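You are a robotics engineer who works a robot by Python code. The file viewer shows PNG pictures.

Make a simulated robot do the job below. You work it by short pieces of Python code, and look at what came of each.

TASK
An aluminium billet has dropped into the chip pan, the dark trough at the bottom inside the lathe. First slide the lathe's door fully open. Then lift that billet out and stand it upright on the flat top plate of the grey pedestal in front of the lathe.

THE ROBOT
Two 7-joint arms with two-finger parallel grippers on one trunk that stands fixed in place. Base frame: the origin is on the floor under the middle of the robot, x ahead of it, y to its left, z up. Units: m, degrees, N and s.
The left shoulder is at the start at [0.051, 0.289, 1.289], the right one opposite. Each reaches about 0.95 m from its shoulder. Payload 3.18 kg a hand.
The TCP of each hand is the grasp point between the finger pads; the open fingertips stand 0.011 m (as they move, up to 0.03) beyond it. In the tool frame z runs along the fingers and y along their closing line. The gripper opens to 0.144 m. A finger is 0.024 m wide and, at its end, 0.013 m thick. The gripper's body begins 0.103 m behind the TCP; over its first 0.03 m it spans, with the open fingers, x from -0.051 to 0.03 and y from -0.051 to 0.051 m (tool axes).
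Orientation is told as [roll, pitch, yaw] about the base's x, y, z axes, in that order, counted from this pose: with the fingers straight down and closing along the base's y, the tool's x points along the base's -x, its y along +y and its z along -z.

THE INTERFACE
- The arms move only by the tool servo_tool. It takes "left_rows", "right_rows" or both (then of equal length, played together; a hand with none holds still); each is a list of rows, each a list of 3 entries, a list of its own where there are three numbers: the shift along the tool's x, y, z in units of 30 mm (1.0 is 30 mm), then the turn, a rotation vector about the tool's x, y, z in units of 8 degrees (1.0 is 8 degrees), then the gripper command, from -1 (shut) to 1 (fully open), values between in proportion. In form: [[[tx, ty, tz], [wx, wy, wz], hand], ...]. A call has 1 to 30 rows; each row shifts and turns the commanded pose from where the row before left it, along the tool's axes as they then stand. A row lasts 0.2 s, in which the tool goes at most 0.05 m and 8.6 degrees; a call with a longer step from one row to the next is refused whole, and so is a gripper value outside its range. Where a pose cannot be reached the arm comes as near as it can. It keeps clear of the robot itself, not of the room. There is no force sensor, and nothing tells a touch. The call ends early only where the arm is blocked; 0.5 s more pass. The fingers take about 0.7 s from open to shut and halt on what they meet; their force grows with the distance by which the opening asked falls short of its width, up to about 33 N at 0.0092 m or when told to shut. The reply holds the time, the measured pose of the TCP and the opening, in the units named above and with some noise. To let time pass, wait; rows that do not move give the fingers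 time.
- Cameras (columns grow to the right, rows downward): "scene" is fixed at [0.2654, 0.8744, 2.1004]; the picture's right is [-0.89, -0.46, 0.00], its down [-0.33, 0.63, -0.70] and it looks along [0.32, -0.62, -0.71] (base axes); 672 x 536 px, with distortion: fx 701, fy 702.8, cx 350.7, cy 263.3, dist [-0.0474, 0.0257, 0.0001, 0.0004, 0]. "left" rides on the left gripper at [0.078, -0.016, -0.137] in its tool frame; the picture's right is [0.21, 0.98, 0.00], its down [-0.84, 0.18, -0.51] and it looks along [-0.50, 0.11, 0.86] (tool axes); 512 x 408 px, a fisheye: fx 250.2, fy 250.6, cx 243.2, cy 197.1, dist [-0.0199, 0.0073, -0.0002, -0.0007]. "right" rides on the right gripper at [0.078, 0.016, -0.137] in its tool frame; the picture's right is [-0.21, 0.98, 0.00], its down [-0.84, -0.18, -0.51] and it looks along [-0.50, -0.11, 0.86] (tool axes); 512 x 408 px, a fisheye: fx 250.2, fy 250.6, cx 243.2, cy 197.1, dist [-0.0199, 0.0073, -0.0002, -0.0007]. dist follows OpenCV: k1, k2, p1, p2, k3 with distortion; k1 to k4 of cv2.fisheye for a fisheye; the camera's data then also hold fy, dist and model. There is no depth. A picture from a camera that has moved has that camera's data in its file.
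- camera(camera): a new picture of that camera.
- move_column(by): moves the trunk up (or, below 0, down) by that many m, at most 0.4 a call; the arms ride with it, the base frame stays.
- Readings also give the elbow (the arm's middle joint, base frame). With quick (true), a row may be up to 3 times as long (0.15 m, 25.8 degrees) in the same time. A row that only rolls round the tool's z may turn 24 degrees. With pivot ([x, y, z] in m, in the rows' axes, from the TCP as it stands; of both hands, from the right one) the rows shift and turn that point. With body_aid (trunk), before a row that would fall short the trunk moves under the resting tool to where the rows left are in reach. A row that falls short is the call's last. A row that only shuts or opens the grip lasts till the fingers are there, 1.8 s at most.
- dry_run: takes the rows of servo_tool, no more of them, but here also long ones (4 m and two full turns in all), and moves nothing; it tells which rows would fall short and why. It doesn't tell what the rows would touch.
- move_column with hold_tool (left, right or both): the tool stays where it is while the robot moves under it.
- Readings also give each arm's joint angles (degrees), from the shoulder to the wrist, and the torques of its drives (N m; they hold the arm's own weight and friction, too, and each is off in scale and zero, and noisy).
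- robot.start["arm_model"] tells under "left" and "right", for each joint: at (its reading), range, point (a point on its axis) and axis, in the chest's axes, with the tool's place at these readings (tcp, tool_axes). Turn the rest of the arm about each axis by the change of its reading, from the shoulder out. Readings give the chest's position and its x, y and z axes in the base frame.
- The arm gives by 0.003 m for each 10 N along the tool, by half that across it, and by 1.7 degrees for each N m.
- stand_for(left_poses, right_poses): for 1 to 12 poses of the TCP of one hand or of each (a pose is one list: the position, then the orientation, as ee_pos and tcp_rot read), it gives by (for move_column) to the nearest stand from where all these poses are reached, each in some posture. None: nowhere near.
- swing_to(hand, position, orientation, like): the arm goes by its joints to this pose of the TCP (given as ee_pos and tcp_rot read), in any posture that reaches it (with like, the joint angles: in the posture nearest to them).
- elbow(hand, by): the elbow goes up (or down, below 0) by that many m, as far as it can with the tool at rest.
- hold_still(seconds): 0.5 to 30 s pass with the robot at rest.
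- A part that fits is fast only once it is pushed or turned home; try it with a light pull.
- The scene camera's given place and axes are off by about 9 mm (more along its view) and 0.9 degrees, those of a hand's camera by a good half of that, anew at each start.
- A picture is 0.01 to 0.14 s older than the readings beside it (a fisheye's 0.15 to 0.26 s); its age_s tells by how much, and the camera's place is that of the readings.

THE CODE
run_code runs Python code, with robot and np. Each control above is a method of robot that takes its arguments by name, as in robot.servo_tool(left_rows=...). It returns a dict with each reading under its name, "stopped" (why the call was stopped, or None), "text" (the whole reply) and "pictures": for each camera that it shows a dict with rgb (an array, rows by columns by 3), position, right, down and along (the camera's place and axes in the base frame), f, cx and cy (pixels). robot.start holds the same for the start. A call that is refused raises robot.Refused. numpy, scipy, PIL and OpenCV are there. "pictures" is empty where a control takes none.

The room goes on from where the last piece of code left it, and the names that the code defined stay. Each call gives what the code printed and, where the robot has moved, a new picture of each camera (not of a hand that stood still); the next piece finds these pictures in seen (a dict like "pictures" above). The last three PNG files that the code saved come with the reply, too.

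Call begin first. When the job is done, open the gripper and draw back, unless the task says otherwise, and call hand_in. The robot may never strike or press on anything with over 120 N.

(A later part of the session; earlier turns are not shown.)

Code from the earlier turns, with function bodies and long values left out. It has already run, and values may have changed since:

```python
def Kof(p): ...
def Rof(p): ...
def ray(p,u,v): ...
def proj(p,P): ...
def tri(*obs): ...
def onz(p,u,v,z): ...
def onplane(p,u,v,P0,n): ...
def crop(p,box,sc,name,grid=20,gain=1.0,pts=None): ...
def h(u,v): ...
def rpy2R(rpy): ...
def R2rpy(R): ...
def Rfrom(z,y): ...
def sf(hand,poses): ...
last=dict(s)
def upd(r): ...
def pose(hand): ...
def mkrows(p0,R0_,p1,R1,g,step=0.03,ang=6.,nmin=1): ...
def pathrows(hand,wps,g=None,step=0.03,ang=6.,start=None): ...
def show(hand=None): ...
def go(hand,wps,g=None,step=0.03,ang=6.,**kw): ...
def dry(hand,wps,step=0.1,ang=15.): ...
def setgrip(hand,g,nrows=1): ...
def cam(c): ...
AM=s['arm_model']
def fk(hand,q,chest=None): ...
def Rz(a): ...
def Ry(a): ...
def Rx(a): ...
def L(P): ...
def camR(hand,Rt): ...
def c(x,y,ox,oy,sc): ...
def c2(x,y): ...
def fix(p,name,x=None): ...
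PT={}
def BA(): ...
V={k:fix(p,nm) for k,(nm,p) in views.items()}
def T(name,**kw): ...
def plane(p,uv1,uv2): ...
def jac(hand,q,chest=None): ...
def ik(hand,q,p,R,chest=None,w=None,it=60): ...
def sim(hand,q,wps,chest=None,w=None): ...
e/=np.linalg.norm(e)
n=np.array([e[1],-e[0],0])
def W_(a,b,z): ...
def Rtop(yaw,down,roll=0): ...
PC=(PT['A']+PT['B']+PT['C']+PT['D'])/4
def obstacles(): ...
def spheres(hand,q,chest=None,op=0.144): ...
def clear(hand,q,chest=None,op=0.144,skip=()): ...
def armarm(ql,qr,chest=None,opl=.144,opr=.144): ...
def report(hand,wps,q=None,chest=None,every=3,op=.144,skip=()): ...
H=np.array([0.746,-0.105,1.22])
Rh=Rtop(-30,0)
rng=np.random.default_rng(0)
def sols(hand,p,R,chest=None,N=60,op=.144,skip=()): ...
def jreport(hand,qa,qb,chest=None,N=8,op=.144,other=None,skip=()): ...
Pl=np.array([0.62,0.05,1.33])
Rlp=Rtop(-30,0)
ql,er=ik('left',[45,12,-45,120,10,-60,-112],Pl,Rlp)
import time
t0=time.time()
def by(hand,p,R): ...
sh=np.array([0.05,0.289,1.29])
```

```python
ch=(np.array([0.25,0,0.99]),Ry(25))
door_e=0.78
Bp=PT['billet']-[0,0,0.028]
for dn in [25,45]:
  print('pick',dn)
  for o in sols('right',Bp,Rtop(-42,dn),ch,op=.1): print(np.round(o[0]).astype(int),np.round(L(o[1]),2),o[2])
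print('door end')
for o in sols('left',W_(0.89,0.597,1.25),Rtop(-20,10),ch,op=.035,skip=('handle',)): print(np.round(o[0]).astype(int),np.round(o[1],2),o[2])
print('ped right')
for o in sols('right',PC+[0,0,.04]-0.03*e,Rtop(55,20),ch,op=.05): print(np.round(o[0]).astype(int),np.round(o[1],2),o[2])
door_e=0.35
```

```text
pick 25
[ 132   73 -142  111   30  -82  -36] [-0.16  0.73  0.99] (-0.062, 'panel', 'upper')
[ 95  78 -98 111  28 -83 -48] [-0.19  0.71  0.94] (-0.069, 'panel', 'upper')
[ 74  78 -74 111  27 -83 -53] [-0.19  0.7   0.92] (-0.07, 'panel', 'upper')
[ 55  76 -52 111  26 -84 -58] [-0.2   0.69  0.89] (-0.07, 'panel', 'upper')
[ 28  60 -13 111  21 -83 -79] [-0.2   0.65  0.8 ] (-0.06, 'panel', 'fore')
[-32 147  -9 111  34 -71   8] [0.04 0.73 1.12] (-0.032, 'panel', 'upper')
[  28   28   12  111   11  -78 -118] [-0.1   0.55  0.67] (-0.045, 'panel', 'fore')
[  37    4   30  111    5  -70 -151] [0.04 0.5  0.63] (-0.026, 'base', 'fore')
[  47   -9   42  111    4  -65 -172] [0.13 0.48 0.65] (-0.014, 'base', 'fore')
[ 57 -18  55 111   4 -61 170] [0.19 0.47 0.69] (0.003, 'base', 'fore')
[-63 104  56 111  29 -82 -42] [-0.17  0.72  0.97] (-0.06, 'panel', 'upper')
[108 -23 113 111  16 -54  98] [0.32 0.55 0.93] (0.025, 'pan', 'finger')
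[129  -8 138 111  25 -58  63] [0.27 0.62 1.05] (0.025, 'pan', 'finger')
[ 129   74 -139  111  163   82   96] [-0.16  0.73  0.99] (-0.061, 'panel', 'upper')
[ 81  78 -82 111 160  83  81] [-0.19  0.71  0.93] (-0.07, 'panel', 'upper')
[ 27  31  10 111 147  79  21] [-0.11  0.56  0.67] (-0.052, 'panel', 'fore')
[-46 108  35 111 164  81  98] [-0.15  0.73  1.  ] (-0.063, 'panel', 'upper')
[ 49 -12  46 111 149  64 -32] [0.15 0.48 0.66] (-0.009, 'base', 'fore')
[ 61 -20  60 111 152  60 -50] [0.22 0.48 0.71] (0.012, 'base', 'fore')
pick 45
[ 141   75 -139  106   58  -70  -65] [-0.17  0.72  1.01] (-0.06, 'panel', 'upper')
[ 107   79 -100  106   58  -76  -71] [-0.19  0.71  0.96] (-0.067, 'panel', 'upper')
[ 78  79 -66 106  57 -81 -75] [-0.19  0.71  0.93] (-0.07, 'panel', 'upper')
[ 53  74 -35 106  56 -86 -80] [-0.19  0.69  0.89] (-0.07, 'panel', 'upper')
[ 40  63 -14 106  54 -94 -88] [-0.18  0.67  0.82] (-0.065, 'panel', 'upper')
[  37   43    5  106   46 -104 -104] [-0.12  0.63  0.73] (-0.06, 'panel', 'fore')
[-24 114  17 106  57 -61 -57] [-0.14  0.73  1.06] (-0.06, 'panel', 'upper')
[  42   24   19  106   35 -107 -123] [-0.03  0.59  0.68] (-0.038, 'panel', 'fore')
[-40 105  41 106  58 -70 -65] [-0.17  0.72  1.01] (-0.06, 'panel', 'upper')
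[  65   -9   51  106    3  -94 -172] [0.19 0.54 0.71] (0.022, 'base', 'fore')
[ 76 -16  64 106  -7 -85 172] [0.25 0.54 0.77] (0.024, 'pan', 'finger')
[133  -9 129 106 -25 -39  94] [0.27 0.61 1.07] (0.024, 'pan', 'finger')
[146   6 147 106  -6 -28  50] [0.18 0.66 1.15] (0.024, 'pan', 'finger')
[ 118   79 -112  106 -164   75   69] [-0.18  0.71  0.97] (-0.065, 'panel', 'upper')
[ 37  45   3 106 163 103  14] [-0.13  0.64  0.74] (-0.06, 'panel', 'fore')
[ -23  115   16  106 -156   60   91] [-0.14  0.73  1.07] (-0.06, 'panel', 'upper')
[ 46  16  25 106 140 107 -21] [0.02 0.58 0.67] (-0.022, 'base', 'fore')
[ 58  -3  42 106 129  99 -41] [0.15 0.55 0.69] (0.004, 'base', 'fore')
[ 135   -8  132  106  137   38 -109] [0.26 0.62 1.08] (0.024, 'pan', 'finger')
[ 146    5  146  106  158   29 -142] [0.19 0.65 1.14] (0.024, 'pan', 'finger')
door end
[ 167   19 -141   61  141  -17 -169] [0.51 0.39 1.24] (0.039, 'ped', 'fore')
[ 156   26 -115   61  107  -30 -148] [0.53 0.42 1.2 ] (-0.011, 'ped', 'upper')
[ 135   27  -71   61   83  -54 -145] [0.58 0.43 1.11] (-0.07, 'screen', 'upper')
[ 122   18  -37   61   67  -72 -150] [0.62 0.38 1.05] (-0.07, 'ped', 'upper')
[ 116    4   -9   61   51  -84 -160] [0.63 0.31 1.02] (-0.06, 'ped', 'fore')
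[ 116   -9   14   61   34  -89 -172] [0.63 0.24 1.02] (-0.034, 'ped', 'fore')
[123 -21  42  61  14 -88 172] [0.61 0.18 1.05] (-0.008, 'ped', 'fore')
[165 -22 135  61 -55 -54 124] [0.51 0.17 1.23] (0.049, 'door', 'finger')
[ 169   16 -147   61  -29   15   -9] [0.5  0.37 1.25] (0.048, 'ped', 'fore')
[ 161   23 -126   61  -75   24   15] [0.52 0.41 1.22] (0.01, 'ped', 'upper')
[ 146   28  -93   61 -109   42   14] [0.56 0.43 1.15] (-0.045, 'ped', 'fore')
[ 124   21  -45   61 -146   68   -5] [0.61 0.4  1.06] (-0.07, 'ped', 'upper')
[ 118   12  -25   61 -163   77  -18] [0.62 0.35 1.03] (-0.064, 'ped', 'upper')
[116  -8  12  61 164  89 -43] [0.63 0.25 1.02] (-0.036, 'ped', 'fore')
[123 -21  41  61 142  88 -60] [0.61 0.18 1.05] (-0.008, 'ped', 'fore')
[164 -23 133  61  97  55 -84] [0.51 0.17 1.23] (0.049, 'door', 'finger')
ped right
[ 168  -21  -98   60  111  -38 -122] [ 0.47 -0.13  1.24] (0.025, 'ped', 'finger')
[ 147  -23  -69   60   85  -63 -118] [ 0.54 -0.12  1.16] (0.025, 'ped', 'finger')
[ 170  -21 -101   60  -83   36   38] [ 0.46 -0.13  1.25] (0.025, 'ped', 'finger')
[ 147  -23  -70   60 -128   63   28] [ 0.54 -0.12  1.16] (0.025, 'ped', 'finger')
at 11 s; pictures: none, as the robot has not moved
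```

```python
Pl=np.array([0.66,0.10,1.36]);Rlp=Rtop(-30,5)
ql,er=ik('left',[100,25,-100,120,15,-70,-50],Pl,Rlp);print(ql,er)
jreport('left',last['left_joint angles'],ql)
for qr in [[25,-3,0,125,0,-25,90],[25,-3,0,125,0,25,-90],[30,-3,0,125,-60,40,-60]]:
    print(qr);jreport('right',last['right_joint angles'],qr,other=ql); print(jac('right',qr)[1])
```

```text
[ 119.5697   45.2526 -109.3698  119.3056   29.1692  -45.4787  -72.0934] 2.7290660359128155e-07
[  76   34  -24  116 -113   73   -7] tcp [0.5  0.08 1.52] elb [0.36 0.48 1.24] [(0.117, 'screen', 'upper'), (0.176, 'ped', 'upper')] (0.124, 'finger', 'finger')
[ 82  35 -34 117 -95  58 -15] tcp [0.45 0.02 1.52] elb [0.36 0.49 1.27] [(0.136, 'screen', 'upper'), (0.187, 'ped', 'upper')] (0.058, 'finger', 'finger')
[ 87  37 -45 117 -78  43 -23] tcp [ 0.41 -0.01  1.52] elb [0.36 0.49 1.3 ] [(0.157, 'screen', 'upper'), (0.201, 'ped', 'upper')] (0.027, 'finger', 'finger')
[ 93  38 -56 117 -60  29 -32] tcp [ 0.39 -0.04  1.53] elb [0.35 0.49 1.32] [(0.18, 'screen', 'upper'), (0.219, 'ped', 'upper')] (0.022, 'finger', 'finger')
[ 98  40 -67 118 -42  14 -40] tcp [ 0.41 -0.05  1.53] elb [0.34 0.5  1.34] [(0.203, 'screen', 'upper'), (0.238, 'ped', 'upper')] (0.015, 'finger', 'body')
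[103  41 -77 118 -24  -1 -48] tcp [ 0.46 -0.05  1.52] elb [0.34 0.51 1.36] [(0.226, 'screen', 'upper'), (0.245, 'handle', 'finger')] (0.027, 'finger', 'finger')
[109  42 -88 119  -6 -16 -56] tcp [ 0.53 -0.03  1.48] elb [0.32 0.51 1.38] [(0.194, 'handle', 'finger'), (0.238, 'door', 'finger')] (0.072, 'finger', 'finger')
[114  44 -99 119  11 -31 -64] tcp [0.6  0.02 1.43] elb [0.31 0.52 1.4 ] [(0.175, 'handle', 'finger'), (0.245, 'door', 'finger')] (0.153, 'finger', 'finger')
[ 120   45 -109  119   29  -45  -72] tcp [0.66 0.1  1.36] elb [0.3  0.53 1.42] [(0.153, 'handle', 'finger'), (0.203, 'ped', 'finger')] (0.234, 'wrist', 'finger')
[25, -3, 0, 125, 0, -25, 90]
[ 132   30  -71  104 -108  152 -144] tcp [ 0.31 -0.15  1.42] elb [ 0.29 -0.44  1.52] [(0.065, 'pend', 'upper'), (0.09, 'panel', 'upper')] (0.234, 'wrist', 'finger')
[ 118   26  -62  107  -94  130 -115] tcp [ 0.31 -0.07  1.39] elb [ 0.34 -0.42  1.46] [(0.07, 'panel', 'upper'), (0.094, 'pend', 'upper')] (0.172, 'wrist', 'finger')
[105  21 -53 109 -81 108 -86] tcp [ 0.27 -0.    1.39] elb [ 0.38 -0.4   1.4 ] [(0.059, 'panel', 'upper'), (0.111, 'pend', 'upper')] (0.134, 'wrist', 'finger')
[ 92  17 -44 112 -67  86 -56] tcp [0.23 0.04 1.44] elb [ 0.4  -0.38  1.32] [(0.063, 'panel', 'upper'), (0.125, 'pend', 'upper')] (0.136, 'wrist', 'finger')
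[ 78  13 -36 115 -54  64 -27] tcp [0.22 0.03 1.53] elb [ 0.41 -0.35  1.24] [(0.081, 'panel', 'upper'), (0.128, 'gun', 'upper')] (0.156, 'wrist', 'finger')
[ 65   9 -27 117 -40  42   2] tcp [ 0.28 -0.02  1.61] elb [ 0.39 -0.33  1.16] [(0.096, 'gun', 'upper'), (0.107, 'panel', 'upper')] (0.193, 'wrist', 'finger')
[ 52   5 -18 120 -27  19  31] tcp [ 0.4  -0.11  1.63] elb [ 0.35 -0.31  1.09] [(0.066, 'gun', 'upper'), (0.144, 'panel', 'upper')] (0.194, 'finger', 'cam')
[ 38   1  -9 122 -13  -3  61] tcp [ 0.53 -0.21  1.56] elb [ 0.3  -0.29  1.02] [(0.043, 'gun', 'upper'), (0.118, 'door', 'finger')] (0.177, 'finger', 'cam')
[ 25  -3   0 125   0 -25  90] tcp [ 0.62 -0.29  1.4 ] elb [ 0.23 -0.27  0.97] [(0.046, 'gun', 'upper'), (0.066, 'door', 'finger')] (0.217, 'finger', 'cam')
[[ 0.1409 -0.6035  0.7848]
 [ 0.9855  0.1615 -0.0527]
 [-0.095   0.7808  0.6175]]
[25, -3, 0, 125, 0, 25, -90]
[ 132   30  -71  104 -108  152 -144] tcp [ 0.31 -0.15  1.42] elb [ 0.29 -0.44  1.52] [(0.065, 'pend', 'upper'), (0.09, 'panel', 'upper')] (0.234, 'wrist', 'finger')
[ 118   26  -62  107  -94  137 -137] tcp [ 0.29 -0.09  1.39] elb [ 0.34 -0.42  1.46] [(0.07, 'panel', 'upper'), (0.094, 'pend', 'upper')] (0.203, 'wrist', 'finger')
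[ 105   21  -53  109  -81  121 -131] tcp [ 0.25 -0.04  1.38] elb [ 0.38 -0.4   1.4 ] [(0.059, 'panel', 'upper'), (0.111, 'pend', 'upper')] (0.207, 'wrist', 'finger')
[  92   17  -44  112  -67  105 -124] tcp [ 0.21 -0.02  1.4 ] elb [ 0.4  -0.38  1.32] [(0.063, 'panel', 'upper'), (0.125, 'pend', 'upper')] (0.221, 'wrist', 'body')
[  78   13  -36  115  -54   89 -117] tcp [ 0.18 -0.02  1.46] elb [ 0.41 -0.35  1.24] [(0.081, 'panel', 'upper'), (0.128, 'gun', 'upper')] (0.219, 'finger', 'wrist')
[  65    9  -27  117  -40   73 -110] tcp [ 0.2  -0.06  1.53] elb [ 0.39 -0.33  1.16] [(0.096, 'gun', 'upper'), (0.107, 'panel', 'upper')] (0.203, 'finger', 'wrist')
[  52    5  -18  120  -27   57 -104] tcp [ 0.27 -0.13  1.57] elb [ 0.35 -0.31  1.09] [(0.066, 'gun', 'upper'), (0.144, 'panel', 'upper')] (0.207, 'finger', 'wrist')
[ 38   1  -9 122 -13  41 -97] tcp [ 0.37 -0.21  1.57] elb [ 0.3  -0.29  1.02] [(0.043, 'gun', 'upper'), (0.153, 'pend', 'upper')] (0.235, 'finger', 'wrist')
[ 25  -3   0 125   0  25 -90] tcp [ 0.47 -0.3   1.5 ] elb [ 0.23 -0.27  0.97] [(0.046, 'gun', 'upper'), (0.101, 'panel', 'cam')] (0.266, 'finger', 'body')
[[ 0.2244  0.9625  0.1525]
 [-0.9674  0.2388 -0.0839]
 [-0.1172 -0.1287  0.9847]]
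[30, -3, 0, 125, -60, 40, -60]
[ 132   30  -71  104 -108  152 -144] tcp [ 0.31 -0.15  1.42] elb [ 0.29 -0.44  1.52] [(0.065, 'pend', 'upper'), (0.09, 'panel', 'upper')] (0.234, 'wrist', 'finger')
[ 119   26  -62  107 -102  138 -134] tcp [ 0.32 -0.09  1.39] elb [ 0.34 -0.42  1.47] [(0.071, 'panel', 'upper'), (0.094, 'pend', 'upper')] (0.187, 'wrist', 'finger')
[ 106   21  -53  109  -96  124 -123] tcp [ 0.3  -0.04  1.37] elb [ 0.38 -0.4   1.41] [(0.06, 'panel', 'upper'), (0.11, 'pend', 'upper')] (0.156, 'wrist', 'finger')
[  94   17  -44  112  -90  110 -113] tcp [0.28 0.01 1.37] elb [ 0.4  -0.38  1.33] [(0.063, 'panel', 'upper'), (0.125, 'pend', 'upper')] (0.148, 'wrist', 'finger')
[  81   13  -36  115  -84   96 -102] tcp [0.26 0.03 1.41] elb [ 0.41 -0.35  1.26] [(0.08, 'panel', 'upper'), (0.132, 'pend', 'upper')] (0.161, 'wrist', 'finger')
[ 68   9 -27 117 -78  82 -92] tcp [0.26 0.03 1.46] elb [ 0.4  -0.33  1.18] [(0.104, 'gun', 'upper'), (0.104, 'panel', 'upper')] (0.186, 'wrist', 'finger')
[ 55   5 -18 120 -72  68 -81] tcp [ 0.29 -0.01  1.51] elb [ 0.37 -0.31  1.11] [(0.077, 'gun', 'upper'), (0.137, 'panel', 'upper')] (0.197, 'finger', 'body')
[ 43   1  -9 122 -66  54 -71] tcp [ 0.36 -0.08  1.54] elb [ 0.32 -0.29  1.04] [(0.052, 'gun', 'upper'), (0.153, 'pend', 'upper')] (0.198, 'finger', 'body')
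[ 30  -3   0 125 -60  40 -60] tcp [ 0.43 -0.18  1.51] elb [ 0.26 -0.27  0.99] [(0.047, 'gun', 'upper'), (0.151, 'panel', 'wrist')] (0.226, 'finger', 'body')
[[-0.0344  0.9994  0.0089]
 [-0.9199 -0.0351  0.3905]
 [ 0.3906  0.0052  0.9206]]
at 11 s; pictures: none, as the robot has not moved
```

```python
P1=np.array([0.66,0.17,1.58]);R1_=Rtop(-40,-10)
q1=report('left',[(P1,R1_)])
Pl=np.array([0.68,0.10,1.40]);Rlp=Rtop(-30,5)
ql,er=ik('left',[120,25,-120,115,15,-60,-40],Pl,Rlp);print(ql,er)
jreport('left',q1,ql)
```

```text
[  76   34  -24  115 -115   72   -7] err0.000 elb [ 0.59 -0.1   1.24] [(0.117, 'screen', 'upper'), (0.178, 'ped', 'upper')] (0.144, 'finger', 'finger')
[  77   35  -24  111 -122   68   -5] err0.000 elb [ 0.59 -0.1   1.25] [(0.118, 'screen', 'upper'), (0.179, 'ped', 'upper')] (0.195, 'finger', 'finger')
[  77   34  -25  106 -131   64   -3] err0.000 elb [ 0.59 -0.09  1.25] [(0.117, 'screen', 'upper'), (0.174, 'ped', 'upper')] (0.249, 'finger', 'finger')
[  78   32  -25  102 -137   61   -1] err0.000 elb [ 0.59 -0.08  1.25] [(0.116, 'screen', 'upper'), (0.168, 'ped', 'upper')] (0.284, 'finger', 'body')
[ 138.7944   36.574  -129.1375  113.2512   20.9594  -34.8733  -54.0303] 9.006472631857964e-08
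[  78   32  -25  102 -137   61   -1] tcp [0.66 0.17 1.58] elb [0.36 0.47 1.25] [(0.116, 'screen', 'upper'), (0.168, 'ped', 'upper')] (0.284, 'finger', 'body')
[  85   33  -38  104 -117   49   -8] tcp [0.59 0.06 1.58] elb [0.37 0.47 1.29] [(0.144, 'screen', 'upper'), (0.181, 'ped', 'upper')] (0.175, 'finger', 'body')
[ 93  33 -51 105 -97  37 -14] tcp [ 0.53 -0.02  1.57] elb [0.37 0.47 1.33] [(0.177, 'screen', 'upper'), (0.203, 'ped', 'upper')] (0.096, 'finger', 'body')
[101  34 -64 106 -77  25 -21] tcp [ 0.49 -0.06  1.55] elb [0.36 0.47 1.36] [(0.211, 'screen', 'upper'), (0.228, 'door', 'finger')] (0.045, 'finger', 'body')
[108  34 -77 108 -58  13 -27] tcp [ 0.48 -0.08  1.53] elb [0.35 0.47 1.4 ] [(0.216, 'door', 'finger'), (0.241, 'handle', 'finger')] (0.035, 'finger', 'body')
[116  35 -90 109 -38   1 -34] tcp [ 0.51 -0.09  1.5 ] elb [0.34 0.47 1.43] [(0.203, 'door', 'finger'), (0.205, 'handle', 'finger')] (0.05, 'finger', 'finger')
[ 124   35 -103  111  -18  -11  -41] tcp [ 0.56 -0.06  1.48] elb [0.32 0.48 1.46] [(0.163, 'handle', 'finger'), (0.197, 'door', 'finger')] (0.095, 'finger', 'finger')
[ 131   36 -116  112    1  -23  -47] tcp [ 0.62 -0.    1.44] elb [0.29 0.48 1.48] [(0.157, 'handle', 'finger'), (0.216, 'door', 'finger')] (0.166, 'finger', 'finger')
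[ 139   37 -129  113   21  -35  -54] tcp [0.68 0.1  1.4 ] elb [0.27 0.49 1.51] [(0.147, 'handle', 'finger'), (0.231, 'door', 'finger')] (0.234, 'wrist', 'finger')
at 11 s; pictures: none, as the robot has not moved
```

```python
P1=np.array([0.72,0.26,1.60]);R1_=Rtop(-35,-10)
q1=report('left',[(P1,R1_)],every=10)
qb=np.array([128,42,-108,88,15,-38,-55]);P,R,_,_=jac('left',qb);print(P[7],R)
jreport('left',q1,qb)
q2=report('left',[(np.array([0.68,0.05,1.36]),Rtop(-30,5))],q=qb)
```

```text
[  76   35  -23  115 -114   72   -8] err0.000 elb [ 0.59 -0.1   1.24] [(0.119, 'screen', 'upper'), (0.18, 'ped', 'upper')] (0.144, 'finger', 'finger')
[  79   36  -23   96 -124   63  -13] err0.000 elb [ 0.6  -0.11  1.26] [(0.131, 'screen', 'upper'), (0.19, 'ped', 'upper')] (0.331, 'finger', 'finger')
[  81   34  -23   88 -128   59  -14] err0.000 elb [ 0.6  -0.1   1.27] [(0.134, 'screen', 'upper'), (0.185, 'ped', 'upper')] (0.386, 'upper', 'finger')
[0.7748 0.2556 1.6131] [[-0.2815 -0.2632  0.9228]
 [ 0.2632 -0.946  -0.1895]
 [ 0.9228  0.1895  0.3355]]
[  81   34  -23   88 -128   59  -14] tcp [0.72 0.26 1.6 ] elb [0.36 0.48 1.27] [(0.134, 'screen', 'upper'), (0.185, 'ped', 'upper')] (0.386, 'upper', 'finger')
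[  87   35  -34   88 -110   47  -19] tcp [0.68 0.18 1.63] elb [0.36 0.49 1.3 ] [(0.158, 'screen', 'upper'), (0.199, 'ped', 'upper')] (0.319, 'finger', 'body')
[ 93  36 -44  88 -92  35 -25] tcp [0.65 0.13 1.65] elb [0.36 0.49 1.33] [(0.183, 'screen', 'upper'), (0.217, 'ped', 'upper')] (0.269, 'finger', 'body')
[ 99  37 -55  88 -74  22 -30] tcp [0.64 0.09 1.66] elb [0.35 0.49 1.35] [(0.209, 'screen', 'upper'), (0.238, 'ped', 'upper')] (0.241, 'finger', 'body')
[105  38 -66  88 -56  10 -35] tcp [0.64 0.08 1.67] elb [0.34 0.49 1.38] [(0.234, 'screen', 'upper'), (0.256, 'door', 'finger')] (0.236, 'finger', 'body')
[110  39 -76  88 -39  -2 -40] tcp [0.66 0.09 1.68] elb [0.33 0.5  1.4 ] [(0.254, 'door', 'finger'), (0.26, 'screen', 'upper')] (0.255, 'finger', 'body')
[116  40 -87  88 -21 -14 -45] tcp [0.7  0.12 1.67] elb [0.32 0.5  1.42] [(0.254, 'door', 'finger'), (0.285, 'screen', 'upper')] (0.295, 'finger', 'body')
[122  41 -97  88  -3 -26 -50] tcp [0.74 0.18 1.65] elb [0.3  0.51 1.44] [(0.247, 'door', 'finger'), (0.305, 'ped', 'fore')] (0.325, 'wrist', 'finger')
[ 128   42 -108   88   15  -38  -55] tcp [0.77 0.26 1.61] elb [0.29 0.51 1.46] [(0.259, 'door', 'finger'), (0.307, 'ped', 'fore')] (0.342, 'wrist', 'finger')
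[ 128   42 -109   91   16  -39  -55] err0.000 elb [ 0.56 -0.17  1.46] [(0.254, 'door', 'finger'), (0.303, 'ped', 'fore')] (0.332, 'wrist', 'finger')
[ 128   43 -111   98   18  -41  -57] err0.000 elb [ 0.56 -0.17  1.46] [(0.242, 'door', 'finger'), (0.283, 'handle', 'finger')] (0.301, 'wrist', 'finger')
[ 128   42 -113  103   20  -42  -58] err0.000 elb [ 0.56 -0.17  1.46] [(0.225, 'handle', 'finger'), (0.23, 'door', 'finger')] (0.272, 'wrist', 'finger')
[ 128   40 -114  108   22  -44  -58] err0.000 elb [ 0.56 -0.15  1.46] [(0.171, 'handle', 'finger'), (0.218, 'door', 'finger')] (0.246, 'wrist', 'finger')
[ 127   38 -116  111   24  -45  -59] err0.000 elb [ 0.56 -0.14  1.46] [(0.128, 'handle', 'finger'), (0.206, 'door', 'finger')] (0.221, 'wrist', 'finger')
[ 125   34 -117  113   25  -46  -59] err0.000 elb [ 0.56 -0.11  1.46] [(0.104, 'handle', 'finger'), (0.195, 'door', 'finger')] (0.199, 'wrist', 'finger')
at 11 s; pictures: none, as the robot has not moved
```

```python
def swing(hand,q):
    P,R,_,_=jac(hand,q)
    r=upd(robot.swing_to(hand=hand,position=P[7].tolist(),orientation=R2rpy(R).tolist(),like=[float(x) for x in q]))
    if r['stopped']: print('STOP',r['stopped'])
    return r
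r=go('left',[(P1,R1_)]);show('left')
if not r['stopped']:
    swing('left',qb);show()
```

```text
left pos [0.7187, 0.2607, 1.6016] rot [-179.0, 79.8, -34.1] open 0.1438 
  q [81.2, 34.7, -23.2, 87.7, -127.2, 58.4, -14.6] 
  tq [22.28, 0.41, 6.55, 2.54, -0.19, -1.07, -0.01] elbow [0.3578, 0.4876, 1.2726]
t 13.5 chest [0.0316, 0.0008, 1.29] [1.0, 0.0, -0.0032] travel [-0.37, -0.001] stopped None
left pos [0.776, 0.2544, 1.6136] rot [150.3, 67.1, -43.6] open 0.1438 
  q [126.2, 42.3, -105.5, 87.6, 15.2, -37.6, -57.0] 
  tq [21.48, -4.09, 10.42, -4.29, -0.69, -0.4, -0.04] elbow [0.2906, 0.5113, 1.4533]
right pos [0.3142, -0.1478, 1.4202] rot [-0.8, -2.9, -9.1] open 0.1441 
  q [131.6, 29.6, -70.9, 104.4, -107.8, 152.4, -143.9] 
  tq [15.81, 0.25, 5.53, -7.49, 0.26, 0.01, 0.22] elbow [0.2917, -0.4414, 1.5181]
t 18.7 chest [0.0311, 0.0004, 1.2915] [1.0, 0.0, -0.0033] travel [-0.37, -0.001] stopped None
at 19 s; pictures: scene, left
```

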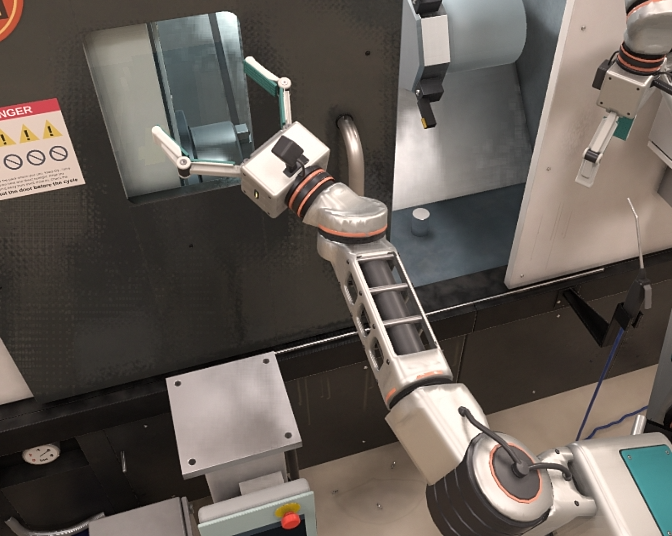

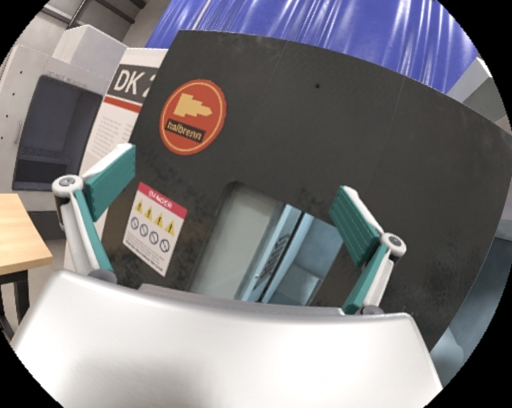

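```python
for qr in [[42,-15,5,122,-55,40,-60],[45,-18,10,120,-50,35,-60]]:
    print(qr);jreport('right',last['right_joint angles'],qr); print(jac('right',qr)[1])
```

```text
[42, -15, 5, 122, -55, 40, -60]
[ 132   30  -71  104 -108  152 -144] tcp [ 0.31 -0.15  1.42] elb [ 0.29 -0.44  1.52] [(0.065, 'pend', 'upper'), (0.089, 'panel', 'upper')] (0.344, 'wrist', 'finger')
[ 120   24  -61  107 -101  138 -133] tcp [ 0.31 -0.08  1.39] elb [ 0.34 -0.41  1.48] [(0.078, 'panel', 'upper'), (0.098, 'pend', 'upper')] (0.311, 'wrist', 'finger')
[ 109   18  -52  109  -95  124 -123] tcp [ 0.28 -0.02  1.39] elb [ 0.38 -0.38  1.42] [(0.074, 'panel', 'upper'), (0.118, 'pend', 'upper')] (0.259, 'upper', 'finger')
[  98   13  -42  111  -88  110 -112] tcp [0.24 0.02 1.41] elb [ 0.4  -0.35  1.36] [(0.086, 'panel', 'upper'), (0.133, 'pend', 'upper')] (0.226, 'upper', 'finger')
[  87    7  -33  113  -81   96 -102] tcp [0.21 0.04 1.45] elb [ 0.42 -0.32  1.3 ] [(0.111, 'panel', 'upper'), (0.144, 'pend', 'upper')] (0.248, 'upper', 'finger')
[ 76   2 -23 115 -75  82 -91] tcp [0.2  0.02 1.52] elb [ 0.41 -0.29  1.23] [(0.137, 'gun', 'upper'), (0.142, 'panel', 'upper')] (0.274, 'upper', 'finger')
[ 64  -4 -14 118 -68  68 -81] tcp [ 0.23 -0.03  1.59] elb [ 0.39 -0.26  1.16] [(0.117, 'gun', 'upper'), (0.162, 'pend', 'upper')] (0.341, 'wrist', 'body')
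[ 53  -9  -4 120 -62  54 -70] tcp [ 0.3  -0.12  1.62] elb [ 0.36 -0.23  1.1 ] [(0.103, 'gun', 'upper'), (0.168, 'pend', 'upper')] (0.378, 'wrist', 'body')
[ 42 -15   5 122 -55  40 -60] tcp [ 0.4  -0.23  1.6 ] elb [ 0.31 -0.2   1.05] [(0.099, 'gun', 'upper'), (0.147, 'panel', 'cam')] (0.419, 'upper', 'upper')
[[ 0.0597  0.9827 -0.1753]
 [-0.9864  0.085   0.1404]
 [ 0.1529  0.1646  0.9745]]
[45, -18, 10, 120, -50, 35, -60]
[ 132   30  -71  104 -108  152 -144] tcp [ 0.31 -0.15  1.42] elb [ 0.29 -0.44  1.52] [(0.065, 'pend', 'upper'), (0.089, 'panel', 'upper')] (0.344, 'wrist', 'finger')
[ 121   24  -61  106 -101  138 -133] tcp [ 0.31 -0.08  1.4 ] elb [ 0.34 -0.41  1.48] [(0.08, 'panel', 'upper'), (0.098, 'pend', 'upper')] (0.311, 'wrist', 'finger')
[ 110   18  -51  108  -93  123 -123] tcp [ 0.27 -0.02  1.4 ] elb [ 0.38 -0.38  1.43] [(0.078, 'panel', 'upper'), (0.12, 'pend', 'upper')] (0.254, 'upper', 'finger')
[  99   12  -41  110  -86  108 -112] tcp [0.23 0.03 1.43] elb [ 0.4  -0.34  1.37] [(0.092, 'panel', 'upper'), (0.135, 'pend', 'upper')] (0.23, 'upper', 'finger')
[  88    6  -30  112  -79   94 -102] tcp [0.19 0.04 1.49] elb [ 0.42 -0.31  1.31] [(0.119, 'panel', 'upper'), (0.147, 'pend', 'upper')] (0.263, 'upper', 'finger')
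[ 77   0 -20 114 -72  79 -91] tcp [0.19 0.01 1.56] elb [ 0.41 -0.28  1.24] [(0.143, 'gun', 'upper'), (0.151, 'panel', 'upper')] (0.297, 'upper', 'finger')
[ 67  -6 -10 116 -64  64 -81] tcp [ 0.23 -0.06  1.63] elb [ 0.39 -0.24  1.18] [(0.127, 'gun', 'upper'), (0.164, 'pend', 'upper')] (0.362, 'wrist', 'body')
[ 56 -12   0 118 -57  50 -70] tcp [ 0.31 -0.16  1.65] elb [ 0.36 -0.21  1.12] [(0.114, 'gun', 'upper'), (0.17, 'pend', 'upper')] (0.403, 'wrist', 'body')
[ 45 -18  10 120 -50  35 -60] tcp [ 0.42 -0.28  1.61] elb [ 0.32 -0.18  1.07] [(0.11, 'gun', 'upper'), (0.111, 'panel', 'cam')] (0.412, 'upper', 'upper')
[[ 0.0864  0.988  -0.1283]
 [-0.9962  0.0847 -0.0183]
 [-0.0072  0.1294  0.9916]]
at 19 s; pictures: none, as the robot has not moved
```

```python
for qr in [[48,-15,-20,108,-60,30,-60],[50,-14,-25,105,-90,35,-50]]:
    print(qr);jreport('right',last['right_joint angles'],qr); print(jac('right',qr)[1])
```

```text
[48, -15, -20, 108, -60, 30, -60]
[ 132   30  -71  104 -108  152 -144] tcp [ 0.31 -0.15  1.42] elb [ 0.29 -0.44  1.52] [(0.065, 'pend', 'upper'), (0.089, 'panel', 'upper')] (0.344, 'wrist', 'finger')
[ 121   24  -65  105 -102  137 -133] tcp [ 0.33 -0.08  1.39] elb [ 0.34 -0.41  1.48] [(0.079, 'panel', 'upper'), (0.098, 'pend', 'upper')] (0.297, 'wrist', 'finger')
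[ 111   18  -58  105  -96  122 -123] tcp [ 0.32 -0.01  1.37] elb [ 0.38 -0.38  1.43] [(0.077, 'panel', 'upper'), (0.119, 'pend', 'upper')] (0.26, 'wrist', 'finger')
[ 100   13  -52  106  -90  106 -112] tcp [0.29 0.06 1.38] elb [ 0.4  -0.35  1.37] [(0.09, 'panel', 'upper'), (0.134, 'pend', 'upper')] (0.212, 'upper', 'finger')
[  90    7  -45  106  -84   91 -102] tcp [0.26 0.1  1.41] elb [ 0.42 -0.31  1.31] [(0.116, 'panel', 'upper'), (0.146, 'pend', 'upper')] (0.193, 'upper', 'finger')
[ 79   2 -39 107 -78  76 -91] tcp [0.25 0.13 1.47] elb [ 0.41 -0.28  1.25] [(0.144, 'gun', 'upper'), (0.148, 'panel', 'upper')] (0.199, 'upper', 'finger')
[ 69  -4 -33 107 -72  61 -81] tcp [0.27 0.12 1.54] elb [ 0.4  -0.25  1.18] [(0.13, 'gun', 'upper'), (0.163, 'pend', 'upper')] (0.19, 'wrist', 'finger')
[ 58  -9 -26 108 -66  45 -70] tcp [0.34 0.08 1.59] elb [ 0.37 -0.21  1.13] [(0.117, 'gun', 'upper'), (0.169, 'pend', 'upper')] (0.183, 'wrist', 'finger')
[ 48 -15 -20 108 -60  30 -60] tcp [0.44 0.01 1.6 ] elb [ 0.33 -0.18  1.08] [(0.113, 'gun', 'upper'), (0.174, 'pend', 'upper')] (0.196, 'body', 'finger')
[[ 0.2113  0.9737 -0.0851]
 [-0.8729  0.2272  0.4317]
 [ 0.4397 -0.0169  0.898 ]]
[50, -14, -25, 105, -90, 35, -50]
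[ 132   30  -71  104 -108  152 -144] tcp [ 0.31 -0.15  1.42] elb [ 0.29 -0.44  1.52] [(0.065, 'pend', 'upper'), (0.089, 'panel', 'upper')] (0.344, 'wrist', 'finger')
[ 121   24  -65  104 -106  138 -132] tcp [ 0.34 -0.08  1.39] elb [ 0.34 -0.41  1.48] [(0.079, 'panel', 'upper'), (0.097, 'pend', 'upper')] (0.287, 'wrist', 'finger')
[ 111   19  -59  105 -103  123 -120] tcp [ 0.35 -0.01  1.37] elb [ 0.38 -0.38  1.43] [(0.077, 'panel', 'upper'), (0.118, 'pend', 'upper')] (0.236, 'wrist', 'finger')
[ 101   13  -54  105 -101  108 -109] tcp [0.34 0.06 1.36] elb [ 0.4  -0.35  1.38] [(0.089, 'panel', 'upper'), (0.134, 'pend', 'upper')] (0.195, 'wrist', 'finger')
[ 91   8 -48 105 -99  94 -97] tcp [0.33 0.13 1.38] elb [ 0.41 -0.31  1.32] [(0.114, 'panel', 'upper'), (0.145, 'pend', 'upper')] (0.161, 'fore', 'finger')
[ 81   2 -42 105 -97  79 -85] tcp [0.32 0.16 1.43] elb [ 0.41 -0.28  1.25] [(0.145, 'panel', 'upper'), (0.146, 'gun', 'upper')] (0.127, 'fore', 'finger')
[ 70  -3 -36 105 -94  64 -73] tcp [0.33 0.18 1.48] elb [ 0.4  -0.25  1.19] [(0.132, 'gun', 'upper'), (0.163, 'pend', 'upper')] (0.108, 'fore', 'finger')
[ 60  -9 -31 105 -92  50 -62] tcp [0.38 0.16 1.53] elb [ 0.37 -0.22  1.14] [(0.119, 'gun', 'upper'), (0.169, 'pend', 'upper')] (0.091, 'wrist', 'finger')
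[ 50 -14 -25 105 -90  35 -50] tcp [0.46 0.11 1.55] elb [ 0.34 -0.19  1.09] [(0.114, 'gun', 'upper'), (0.174, 'pend', 'upper')] (0.115, 'wrist', 'finger')
[[-0.022   0.9994 -0.0277]
 [-0.7158  0.0036  0.6983]
 [ 0.698   0.0352  0.7153]]
at 19 s; pictures: none, as the robot has not moved
```

```python
qr=[46,-15,-8,112,-58,34,-60]
jreport('right',last['right_joint angles'],qr,N=4)
swing('right',qr);show()
```

```text
[ 132   30  -71  104 -108  152 -144] tcp [ 0.31 -0.15  1.42] elb [ 0.29 -0.44  1.52] [(0.065, 'pend', 'upper'), (0.089, 'panel', 'upper')] (0.344, 'wrist', 'finger')
[ 110   18  -55  106  -95  123 -123] tcp [ 0.3  -0.01  1.38] elb [ 0.38 -0.38  1.43] [(0.076, 'panel', 'upper'), (0.119, 'pend', 'upper')] (0.264, 'upper', 'finger')
[  89    7  -39  108  -83   93 -102] tcp [0.24 0.08 1.44] elb [ 0.42 -0.31  1.31] [(0.114, 'panel', 'upper'), (0.145, 'pend', 'upper')] (0.222, 'upper', 'finger')
[ 67  -4 -24 110 -70  64 -81] tcp [0.27 0.05 1.58] elb [ 0.4  -0.25  1.18] [(0.125, 'gun', 'upper'), (0.162, 'pend', 'upper')] (0.253, 'wrist', 'finger')
[ 46 -15  -8 112 -58  34 -60] tcp [ 0.45 -0.1   1.61] elb [ 0.32 -0.19  1.07] [(0.107, 'gun', 'upper'), (0.174, 'pend', 'upper')] (0.289, 'finger', 'finger')
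Traceback (most recent call last):
  File "code29", line 3, in <module>
    swing('right',qr);show()
    ~~~~~^^^^^^^^^^^^
  File "code26", line 3, in swing
    r=upd(robot.swing_to(hand=hand,position=P[7].tolist(),orientation=R2rpy(R).tolist(),like=[float(x) for x in q]))
          ~~~~~~~~~~~~~~^^^^^^^^^^^^^^^^^^^^^^^^^^^^^^^^^^^^^^^^^^^^^^^^^^^^^^^^^^^^^^^^^^^^^^^^^^^^^^^^^^^^^^^^^^^
Refused: it found no way there; nothing moved
at 19 s; pictures: scene
```

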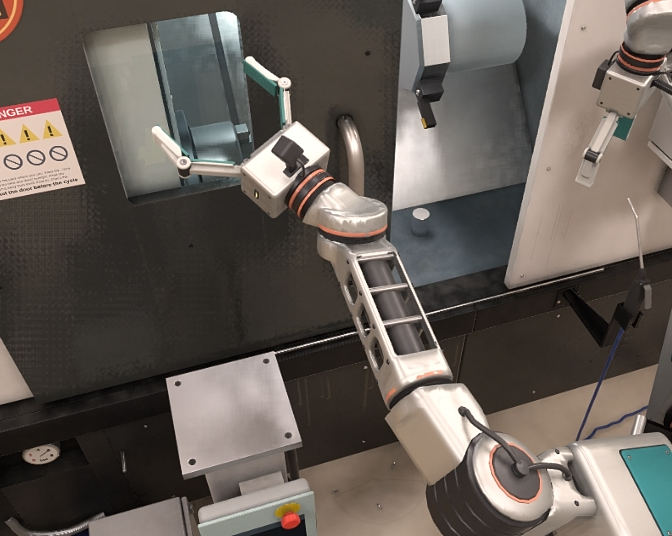

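```python
qm=[90,7,-38,102,-92,92,-100]
jreport('right',last['right_joint angles'],qm,N=4)
swing('right',qm);show('right')
```

```text
[ 132   30  -71  104 -108  152 -144] tcp [ 0.31 -0.15  1.42] elb [ 0.29 -0.44  1.52] [(0.065, 'pend', 'upper'), (0.089, 'panel', 'upper')] (0.344, 'wrist', 'finger')
[ 121   24  -63  104 -104  137 -133] tcp [ 0.33 -0.08  1.4 ] elb [ 0.34 -0.41  1.48] [(0.08, 'panel', 'upper'), (0.098, 'pend', 'upper')] (0.289, 'wrist', 'finger')
[ 111   18  -54  103 -100  122 -122] tcp [ 0.33 -0.    1.4 ] elb [ 0.38 -0.38  1.43] [(0.077, 'panel', 'upper'), (0.119, 'pend', 'upper')] (0.243, 'wrist', 'finger')
[ 100   13  -46  103  -96  107 -111] tcp [0.32 0.06 1.42] elb [ 0.4  -0.35  1.38] [(0.09, 'panel', 'upper'), (0.134, 'pend', 'upper')] (0.21, 'fore', 'finger')
[  90    7  -38  102  -92   92 -100] tcp [0.31 0.1  1.47] elb [ 0.41 -0.31  1.31] [(0.115, 'panel', 'upper'), (0.145, 'pend', 'upper')] (0.185, 'fore', 'finger')
right pos [0.3119, 0.1035, 1.4704] rot [61.7, 22.4, 12.1] open 0.1436 
  q [119.7, 25.1, -77.6, 101.5, -39.6, 60.3, -117.5] 
  tq [19.28, 2.31, 8.75, -6.53, 1.0, -0.66, 0.27] elbow [0.3452, -0.4148, 1.4644]
t 21.6 chest [0.0309, -0.0006, 1.2907] [1.0, 0.0, -0.0032] travel [-0.37, -0.001] stopped None
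at 22 s; pictures: scene, right
```

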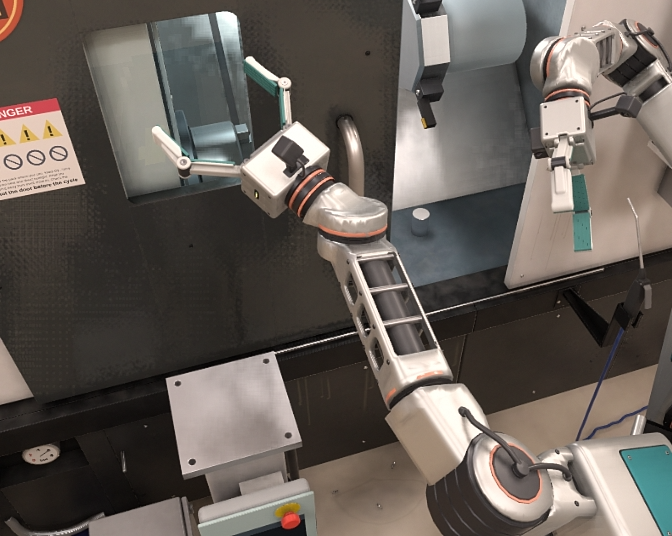

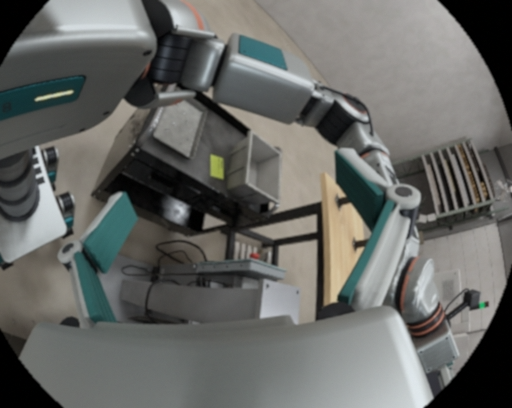

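```python
def selfmotion(hand,q,chest=None,step=3.,N=120):
    q=np.array(q,float);P,R,_,_=jac(hand,q,chest);rg=np.array(AM[hand]['range']);br=[]
    for sg in [1,-1]:
        qq=q.copy();v0=None;lst=[]
        for i in range(N):
            J=jac(hand,qq,chest)[2];v=np.linalg.svd(J)[2][-1]
            if v0 is None: v=v*sg*np.sign(v[2])
            elif v@v0<0: v=-v
            v0=v;qn=qq+v*step
            if (qn<rg[:,0]).any() or (qn>rg[:,1]).any(): break
            qq,er=ik(hand,qn,P[7],R,chest);lst.append(qq)
        br.append(lst)
    return br[1][::-1]+[q]+br[0]
def smreport(hand,q=None,chest=None,every=6,op=.144,skip=()):
    q=last[hand+'_joint angles'] if q is None else q
    sm=selfmotion(hand,q,chest)
    for qq in sm[::every]+[sm[-1]]: print(np.round(qq).astype(int),np.round(jac(hand,qq,chest)[0][3],2),clear(hand,qq,chest,op,skip)[:2])
smreport('right')
upd(robot.elbow(hand='right',by=-0.25));show('right')
```

```text
[ 160   16 -129  101   22   69 -172] [ 0.19 -0.36  1.62] [(0.083, 'pend', 'upper'), (0.185, 'gun', 'upper')]
[ 154   20 -121  101   14   63 -162] [ 0.22 -0.39  1.6 ] [(0.072, 'pend', 'upper'), (0.179, 'panel', 'upper')]
[ 147   23 -112  101    4   59 -152] [ 0.25 -0.4   1.58] [(0.072, 'pend', 'upper'), (0.147, 'panel', 'upper')]
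[ 141   25 -104  101   -6   57 -143] [ 0.28 -0.41  1.55] [(0.076, 'pend', 'upper'), (0.121, 'panel', 'upper')]
[ 134   26  -95  101  -17   57 -134] [ 0.3  -0.42  1.52] [(0.08, 'pend', 'upper'), (0.1, 'panel', 'upper')]
[ 127   26  -86  101  -28   58 -125] [ 0.32 -0.42  1.5 ] [(0.083, 'panel', 'upper'), (0.088, 'pend', 'upper')]
[ 120   25  -78  102  -40   60 -118] [ 0.35 -0.42  1.47] [(0.071, 'panel', 'upper'), (0.096, 'pend', 'upper')]
[ 113   23  -69  102  -51   64 -111] [ 0.37 -0.41  1.43] [(0.064, 'panel', 'upper'), (0.104, 'pend', 'upper')]
[ 106   20  -60  102  -62   70 -106] [ 0.38 -0.39  1.4 ] [(0.063, 'panel', 'upper'), (0.115, 'pend', 'upper')]
[  99   16  -51  102  -74   77 -102] [ 0.4  -0.37  1.37] [(0.074, 'panel', 'upper'), (0.127, 'pend', 'upper')]
[  94   11  -43  102  -85   86 -100] [ 0.41 -0.34  1.34] [(0.096, 'panel', 'upper'), (0.137, 'pend', 'upper')]
[  89    5  -36  102  -96   95 -100] [ 0.42 -0.3   1.31] [(0.126, 'panel', 'upper'), (0.149, 'pend', 'upper')]
[  85   -1  -29  102 -106  106 -102] [ 0.42 -0.26  1.28] [(0.157, 'gun', 'upper'), (0.159, 'pend', 'upper')]
[  82   -8  -23  102 -117  116 -106] [ 0.41 -0.23  1.27] [(0.158, 'gun', 'upper'), (0.165, 'pend', 'upper')]
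[  80  -14  -18  102 -128  126 -111] [ 0.4  -0.19  1.25] [(0.161, 'gun', 'upper'), (0.171, 'pend', 'upper')]
[  78  -19  -13  102 -139  137 -117] [ 0.39 -0.16  1.25] [(0.166, 'gun', 'upper'), (0.173, 'pend', 'upper')]
[  77  -23  -10  102 -149  145 -123] [ 0.38 -0.14  1.25] [(0.169, 'gun', 'upper'), (0.173, 'pend', 'upper')]
right pos [0.3129, 0.1031, 1.4707] rot [62.0, 22.5, 12.0] open 0.144 
  q [78.4, -16.2, -15.3, 101.8, -133.3, 131.0, -113.2] 
  tq [22.16, -0.55, 2.35, -0.51, 0.33, -0.62, 0.2] elbow [0.3946, -0.1803, 1.2496]
t 24.2 chest [0.0308, -0.0007, 1.292] [1.0, 0.0, -0.0036] travel [-0.37, -0.001] stopped None
at 24 s; pictures: scene
```

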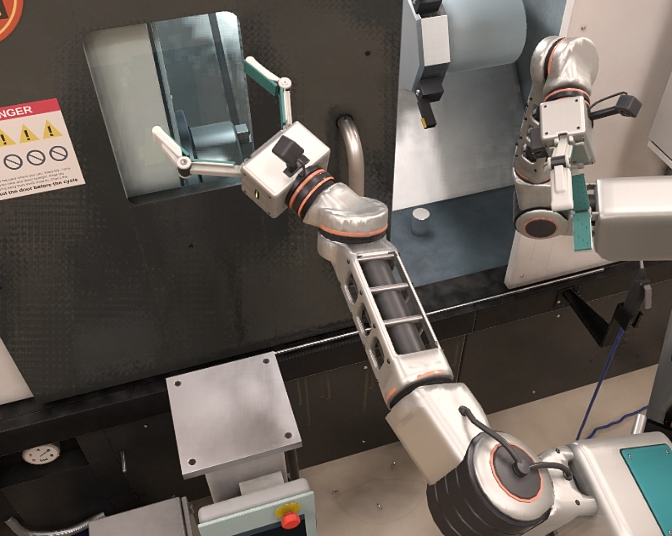

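```python
def jwps(hand,qa,qb,N=6,chest=None):
    qa=np.array(qa,float);qb=np.array(qb,float);w=[]
    for t in np.linspace(0,1,N+1)[1:]:
        P,R,_,_=jac(hand,qa+(qb-qa)*t,chest);w.append((P[7],R))
    return w
wps=jwps('right',last['right_joint angles'],[42,-12,-5,118,-110,40,-60])
q=report('right',wps);print(wps[-1]);print(dry('right',wps))
```

```text
[  76  -17  -13  103 -135  129 -112] err0.000 elb [0.16 0.4  1.24] [(0.161, 'gun', 'upper'), (0.173, 'pend', 'upper')] (0.177, 'wrist', 'finger')
[  69  -22   -8  105 -139  121 -108] err0.000 elb [0.16 0.37 1.2 ] [(0.156, 'gun', 'upper'), (0.173, 'pend', 'upper')] (0.157, 'wrist', 'finger')
[  63  -23   -5  108 -136  108 -100] err0.000 elb [0.16 0.36 1.17] [(0.15, 'gun', 'upper'), (0.173, 'pend', 'upper')] (0.159, 'wrist', 'finger')
[  58  -23   -3  111 -131   94  -91] err0.000 elb [0.15 0.35 1.14] [(0.143, 'gun', 'upper'), (0.173, 'pend', 'upper')] (0.183, 'wrist', 'finger')
[  53  -23   -1  113 -127   83  -84] err0.000 elb [0.14 0.34 1.12] [(0.138, 'gun', 'upper'), (0.173, 'pend', 'upper')] (0.199, 'wrist', 'finger')
[  49  -23    0  115 -124   72  -78] err0.000 elb [0.13 0.33 1.09] [(0.131, 'gun', 'upper'), (0.173, 'pend', 'upper')] (0.212, 'wrist', 'finger')
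[  44  -23    2  117 -120   61  -72] err0.000 elb [0.12 0.32 1.07] [(0.126, 'gun', 'upper'), (0.173, 'pend', 'upper')] (0.239, 'wrist', 'finger')
[  42  -23    2  118 -117   54  -67] err0.000 elb [0.11 0.31 1.06] [(0.123, 'gun', 'upper'), (0.148, 'door', 'finger')] (0.262, 'wrist', 'finger')
(array([ 0.5173, -0.0743,  1.5538]), array([[-0.5681,  0.7829,  0.2538],
       [-0.584 , -0.6007,  0.546 ],
       [ 0.5799,  0.162 ,  0.7984]]))
every row is in reach
at 24 s; pictures: scene
```

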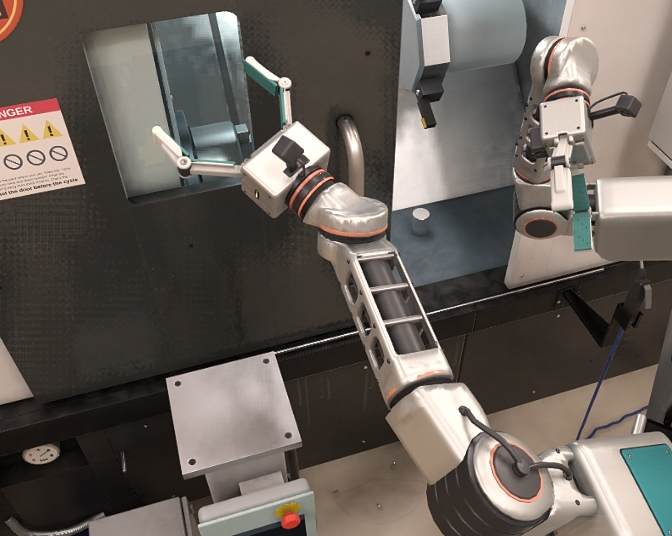

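```python
qa=last['right_joint angles']
qm=[35,-8,-25,118,-130,85,-90];qe=[12,-4,-28,75,-120,45,-60]
wps=jwps('right',qa,qm,4)+jwps('right',qm,qe,4)
for p,R in wps: print(p,R[:,2],R[:,0])
q=report('right',wps,every=4);print(dry('right',wps))
```

```text
[0.3532 0.1179 1.4309] [-0.3044  0.901  -0.3092] [-0.8729 -0.1339  0.4691]
[0.3833 0.1291 1.3887] [-0.2346  0.9539 -0.1874] [-0.822  -0.0917  0.5621]
[0.4027 0.1355 1.346 ] [-0.1525  0.9858 -0.0707] [-0.7515 -0.0692  0.6561]
[0.4115 0.137  1.3051] [-0.0596  0.9975  0.0386] [-0.6636 -0.0684  0.745 ]
[0.4835 0.1527 1.2231] [0.0623 0.997  0.0466] [-0.3897 -0.0187  0.9207]
[0.5362 0.1579 1.1119] [ 0.1944  0.9809 -0.0003] [-0.0773  0.0156  0.9969]
[0.5601 0.1503 0.9784] [ 0.3148  0.9435 -0.1033] [0.2347 0.0281 0.9717]
[0.5481 0.128  0.8322] [ 0.4025  0.8795 -0.2539] [0.5104 0.0146 0.8598]
[  72  -17  -15  104 -136  128 -112] err0.000 elb [0.16 0.4  1.21] [(0.155, 'gun', 'upper'), (0.173, 'pend', 'upper')] (0.164, 'fore', 'finger')
[  48  -20  -15  112 -144  116 -108] err0.000 elb [0.12 0.34 1.09] [(0.125, 'gun', 'upper'), (0.173, 'pend', 'upper')] (0.131, 'wrist', 'finger')
[  28  -23  -15  116 -147  105 -104] err0.000 elb [0.07 0.26 1.01] [(0.12, 'gun', 'upper'), (0.173, 'pend', 'upper')] (0.178, 'wrist', 'finger')
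[  23  -23  -13  107 -146   97  -98] err0.000 elb [0.05 0.25 1.  ] [(0.119, 'gun', 'upper'), (0.173, 'pend', 'upper')] (0.237, 'wrist', 'finger')
[  19  -23  -12  101 -146   90  -94] err0.000 elb [0.03 0.23 0.99] [(0.12, 'gun', 'upper'), (0.159, 'ped', 'finger')] (0.323, 'wrist', 'finger')
[  15  -23   -9   94 -145   84  -89] err0.000 elb [0.02 0.22 0.98] [(0.122, 'gun', 'upper'), (0.15, 'ped', 'finger')] (0.382, 'wrist', 'cam')
[  12  -23   -7   86 -145   77  -85] err0.000 elb [0.01 0.21 0.97] [(0.123, 'gun', 'upper'), (0.155, 'ped', 'finger')] (0.39, 'upper', 'upper')
[   8  -23   -4   81 -145   72  -82] err0.000 elb [-0.01  0.19  0.97] [(0.126, 'gun', 'upper'), (0.173, 'pend', 'upper')] (0.391, 'upper', 'upper')
[   7  -23   -2   75 -145   68  -80] err0.000 elb [-0.02  0.19  0.96] [(0.127, 'gun', 'upper'), (0.173, 'pend', 'upper')] (0.391, 'upper', 'upper')
every row is in reach
at 24 s; pictures: scene
```

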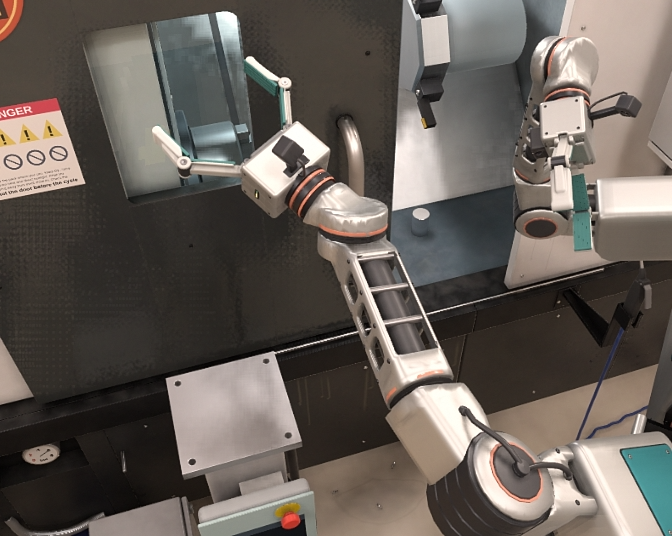

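```python
wps2=[(p+np.array([0,-0.07,0])*min(1,(i+1)/4),R) for i,(p,R) in enumerate(wps)]
r=go('right',wps2[:4]);show('right');print(clear('right',last['right_joint angles'])[:3])
if not r['stopped'] and clear('right',last['right_joint angles'])[0][0]>0.05:
    r=go('right',wps2[4:]);show('right');print(clear('right',last['right_joint angles'])[:3])
```

```text
right pos [0.4104, 0.0675, 1.3054] rot [93.0, 48.0, 5.8] open 0.144 
  q [32.3, -8.2, -13.3, 123.0, -130.9, 99.9, -96.2] 
  tq [18.45, -3.68, -0.55, 3.69, 0.8, -0.6, 0.29] elbow [0.2658, -0.2319, 1.0026]
t 26.3 chest [0.0313, -0.0009, 1.2895] [1.0, 0.0, -0.0031] travel [-0.37, -0.001] stopped None
[(0.073, 'gun', 'upper'), (0.169, 'pend', 'upper'), (0.23, 'handle', 'body')]
right pos [0.5476, 0.0569, 0.832] rot [-61.1, 59.6, -179.4] open 0.1438 
  q [6.1, -8.4, -9.5, 80.7, -130.8, 64.7, -72.7] 
  tq [13.39, -5.49, -2.69, 9.65, 1.3, 0.13, 0.25] elbow [0.1195, -0.2288, 0.9364]
t 30.7 chest [0.0311, -0.001, 1.29] [1.0, 0.0, -0.0031] travel [-0.37, -0.001] stopped None
[(0.089, 'gun', 'upper'), (0.172, 'pend', 'upper'), (0.175, 'handle', 'cam')]
at 31 s; pictures: scene, right
```

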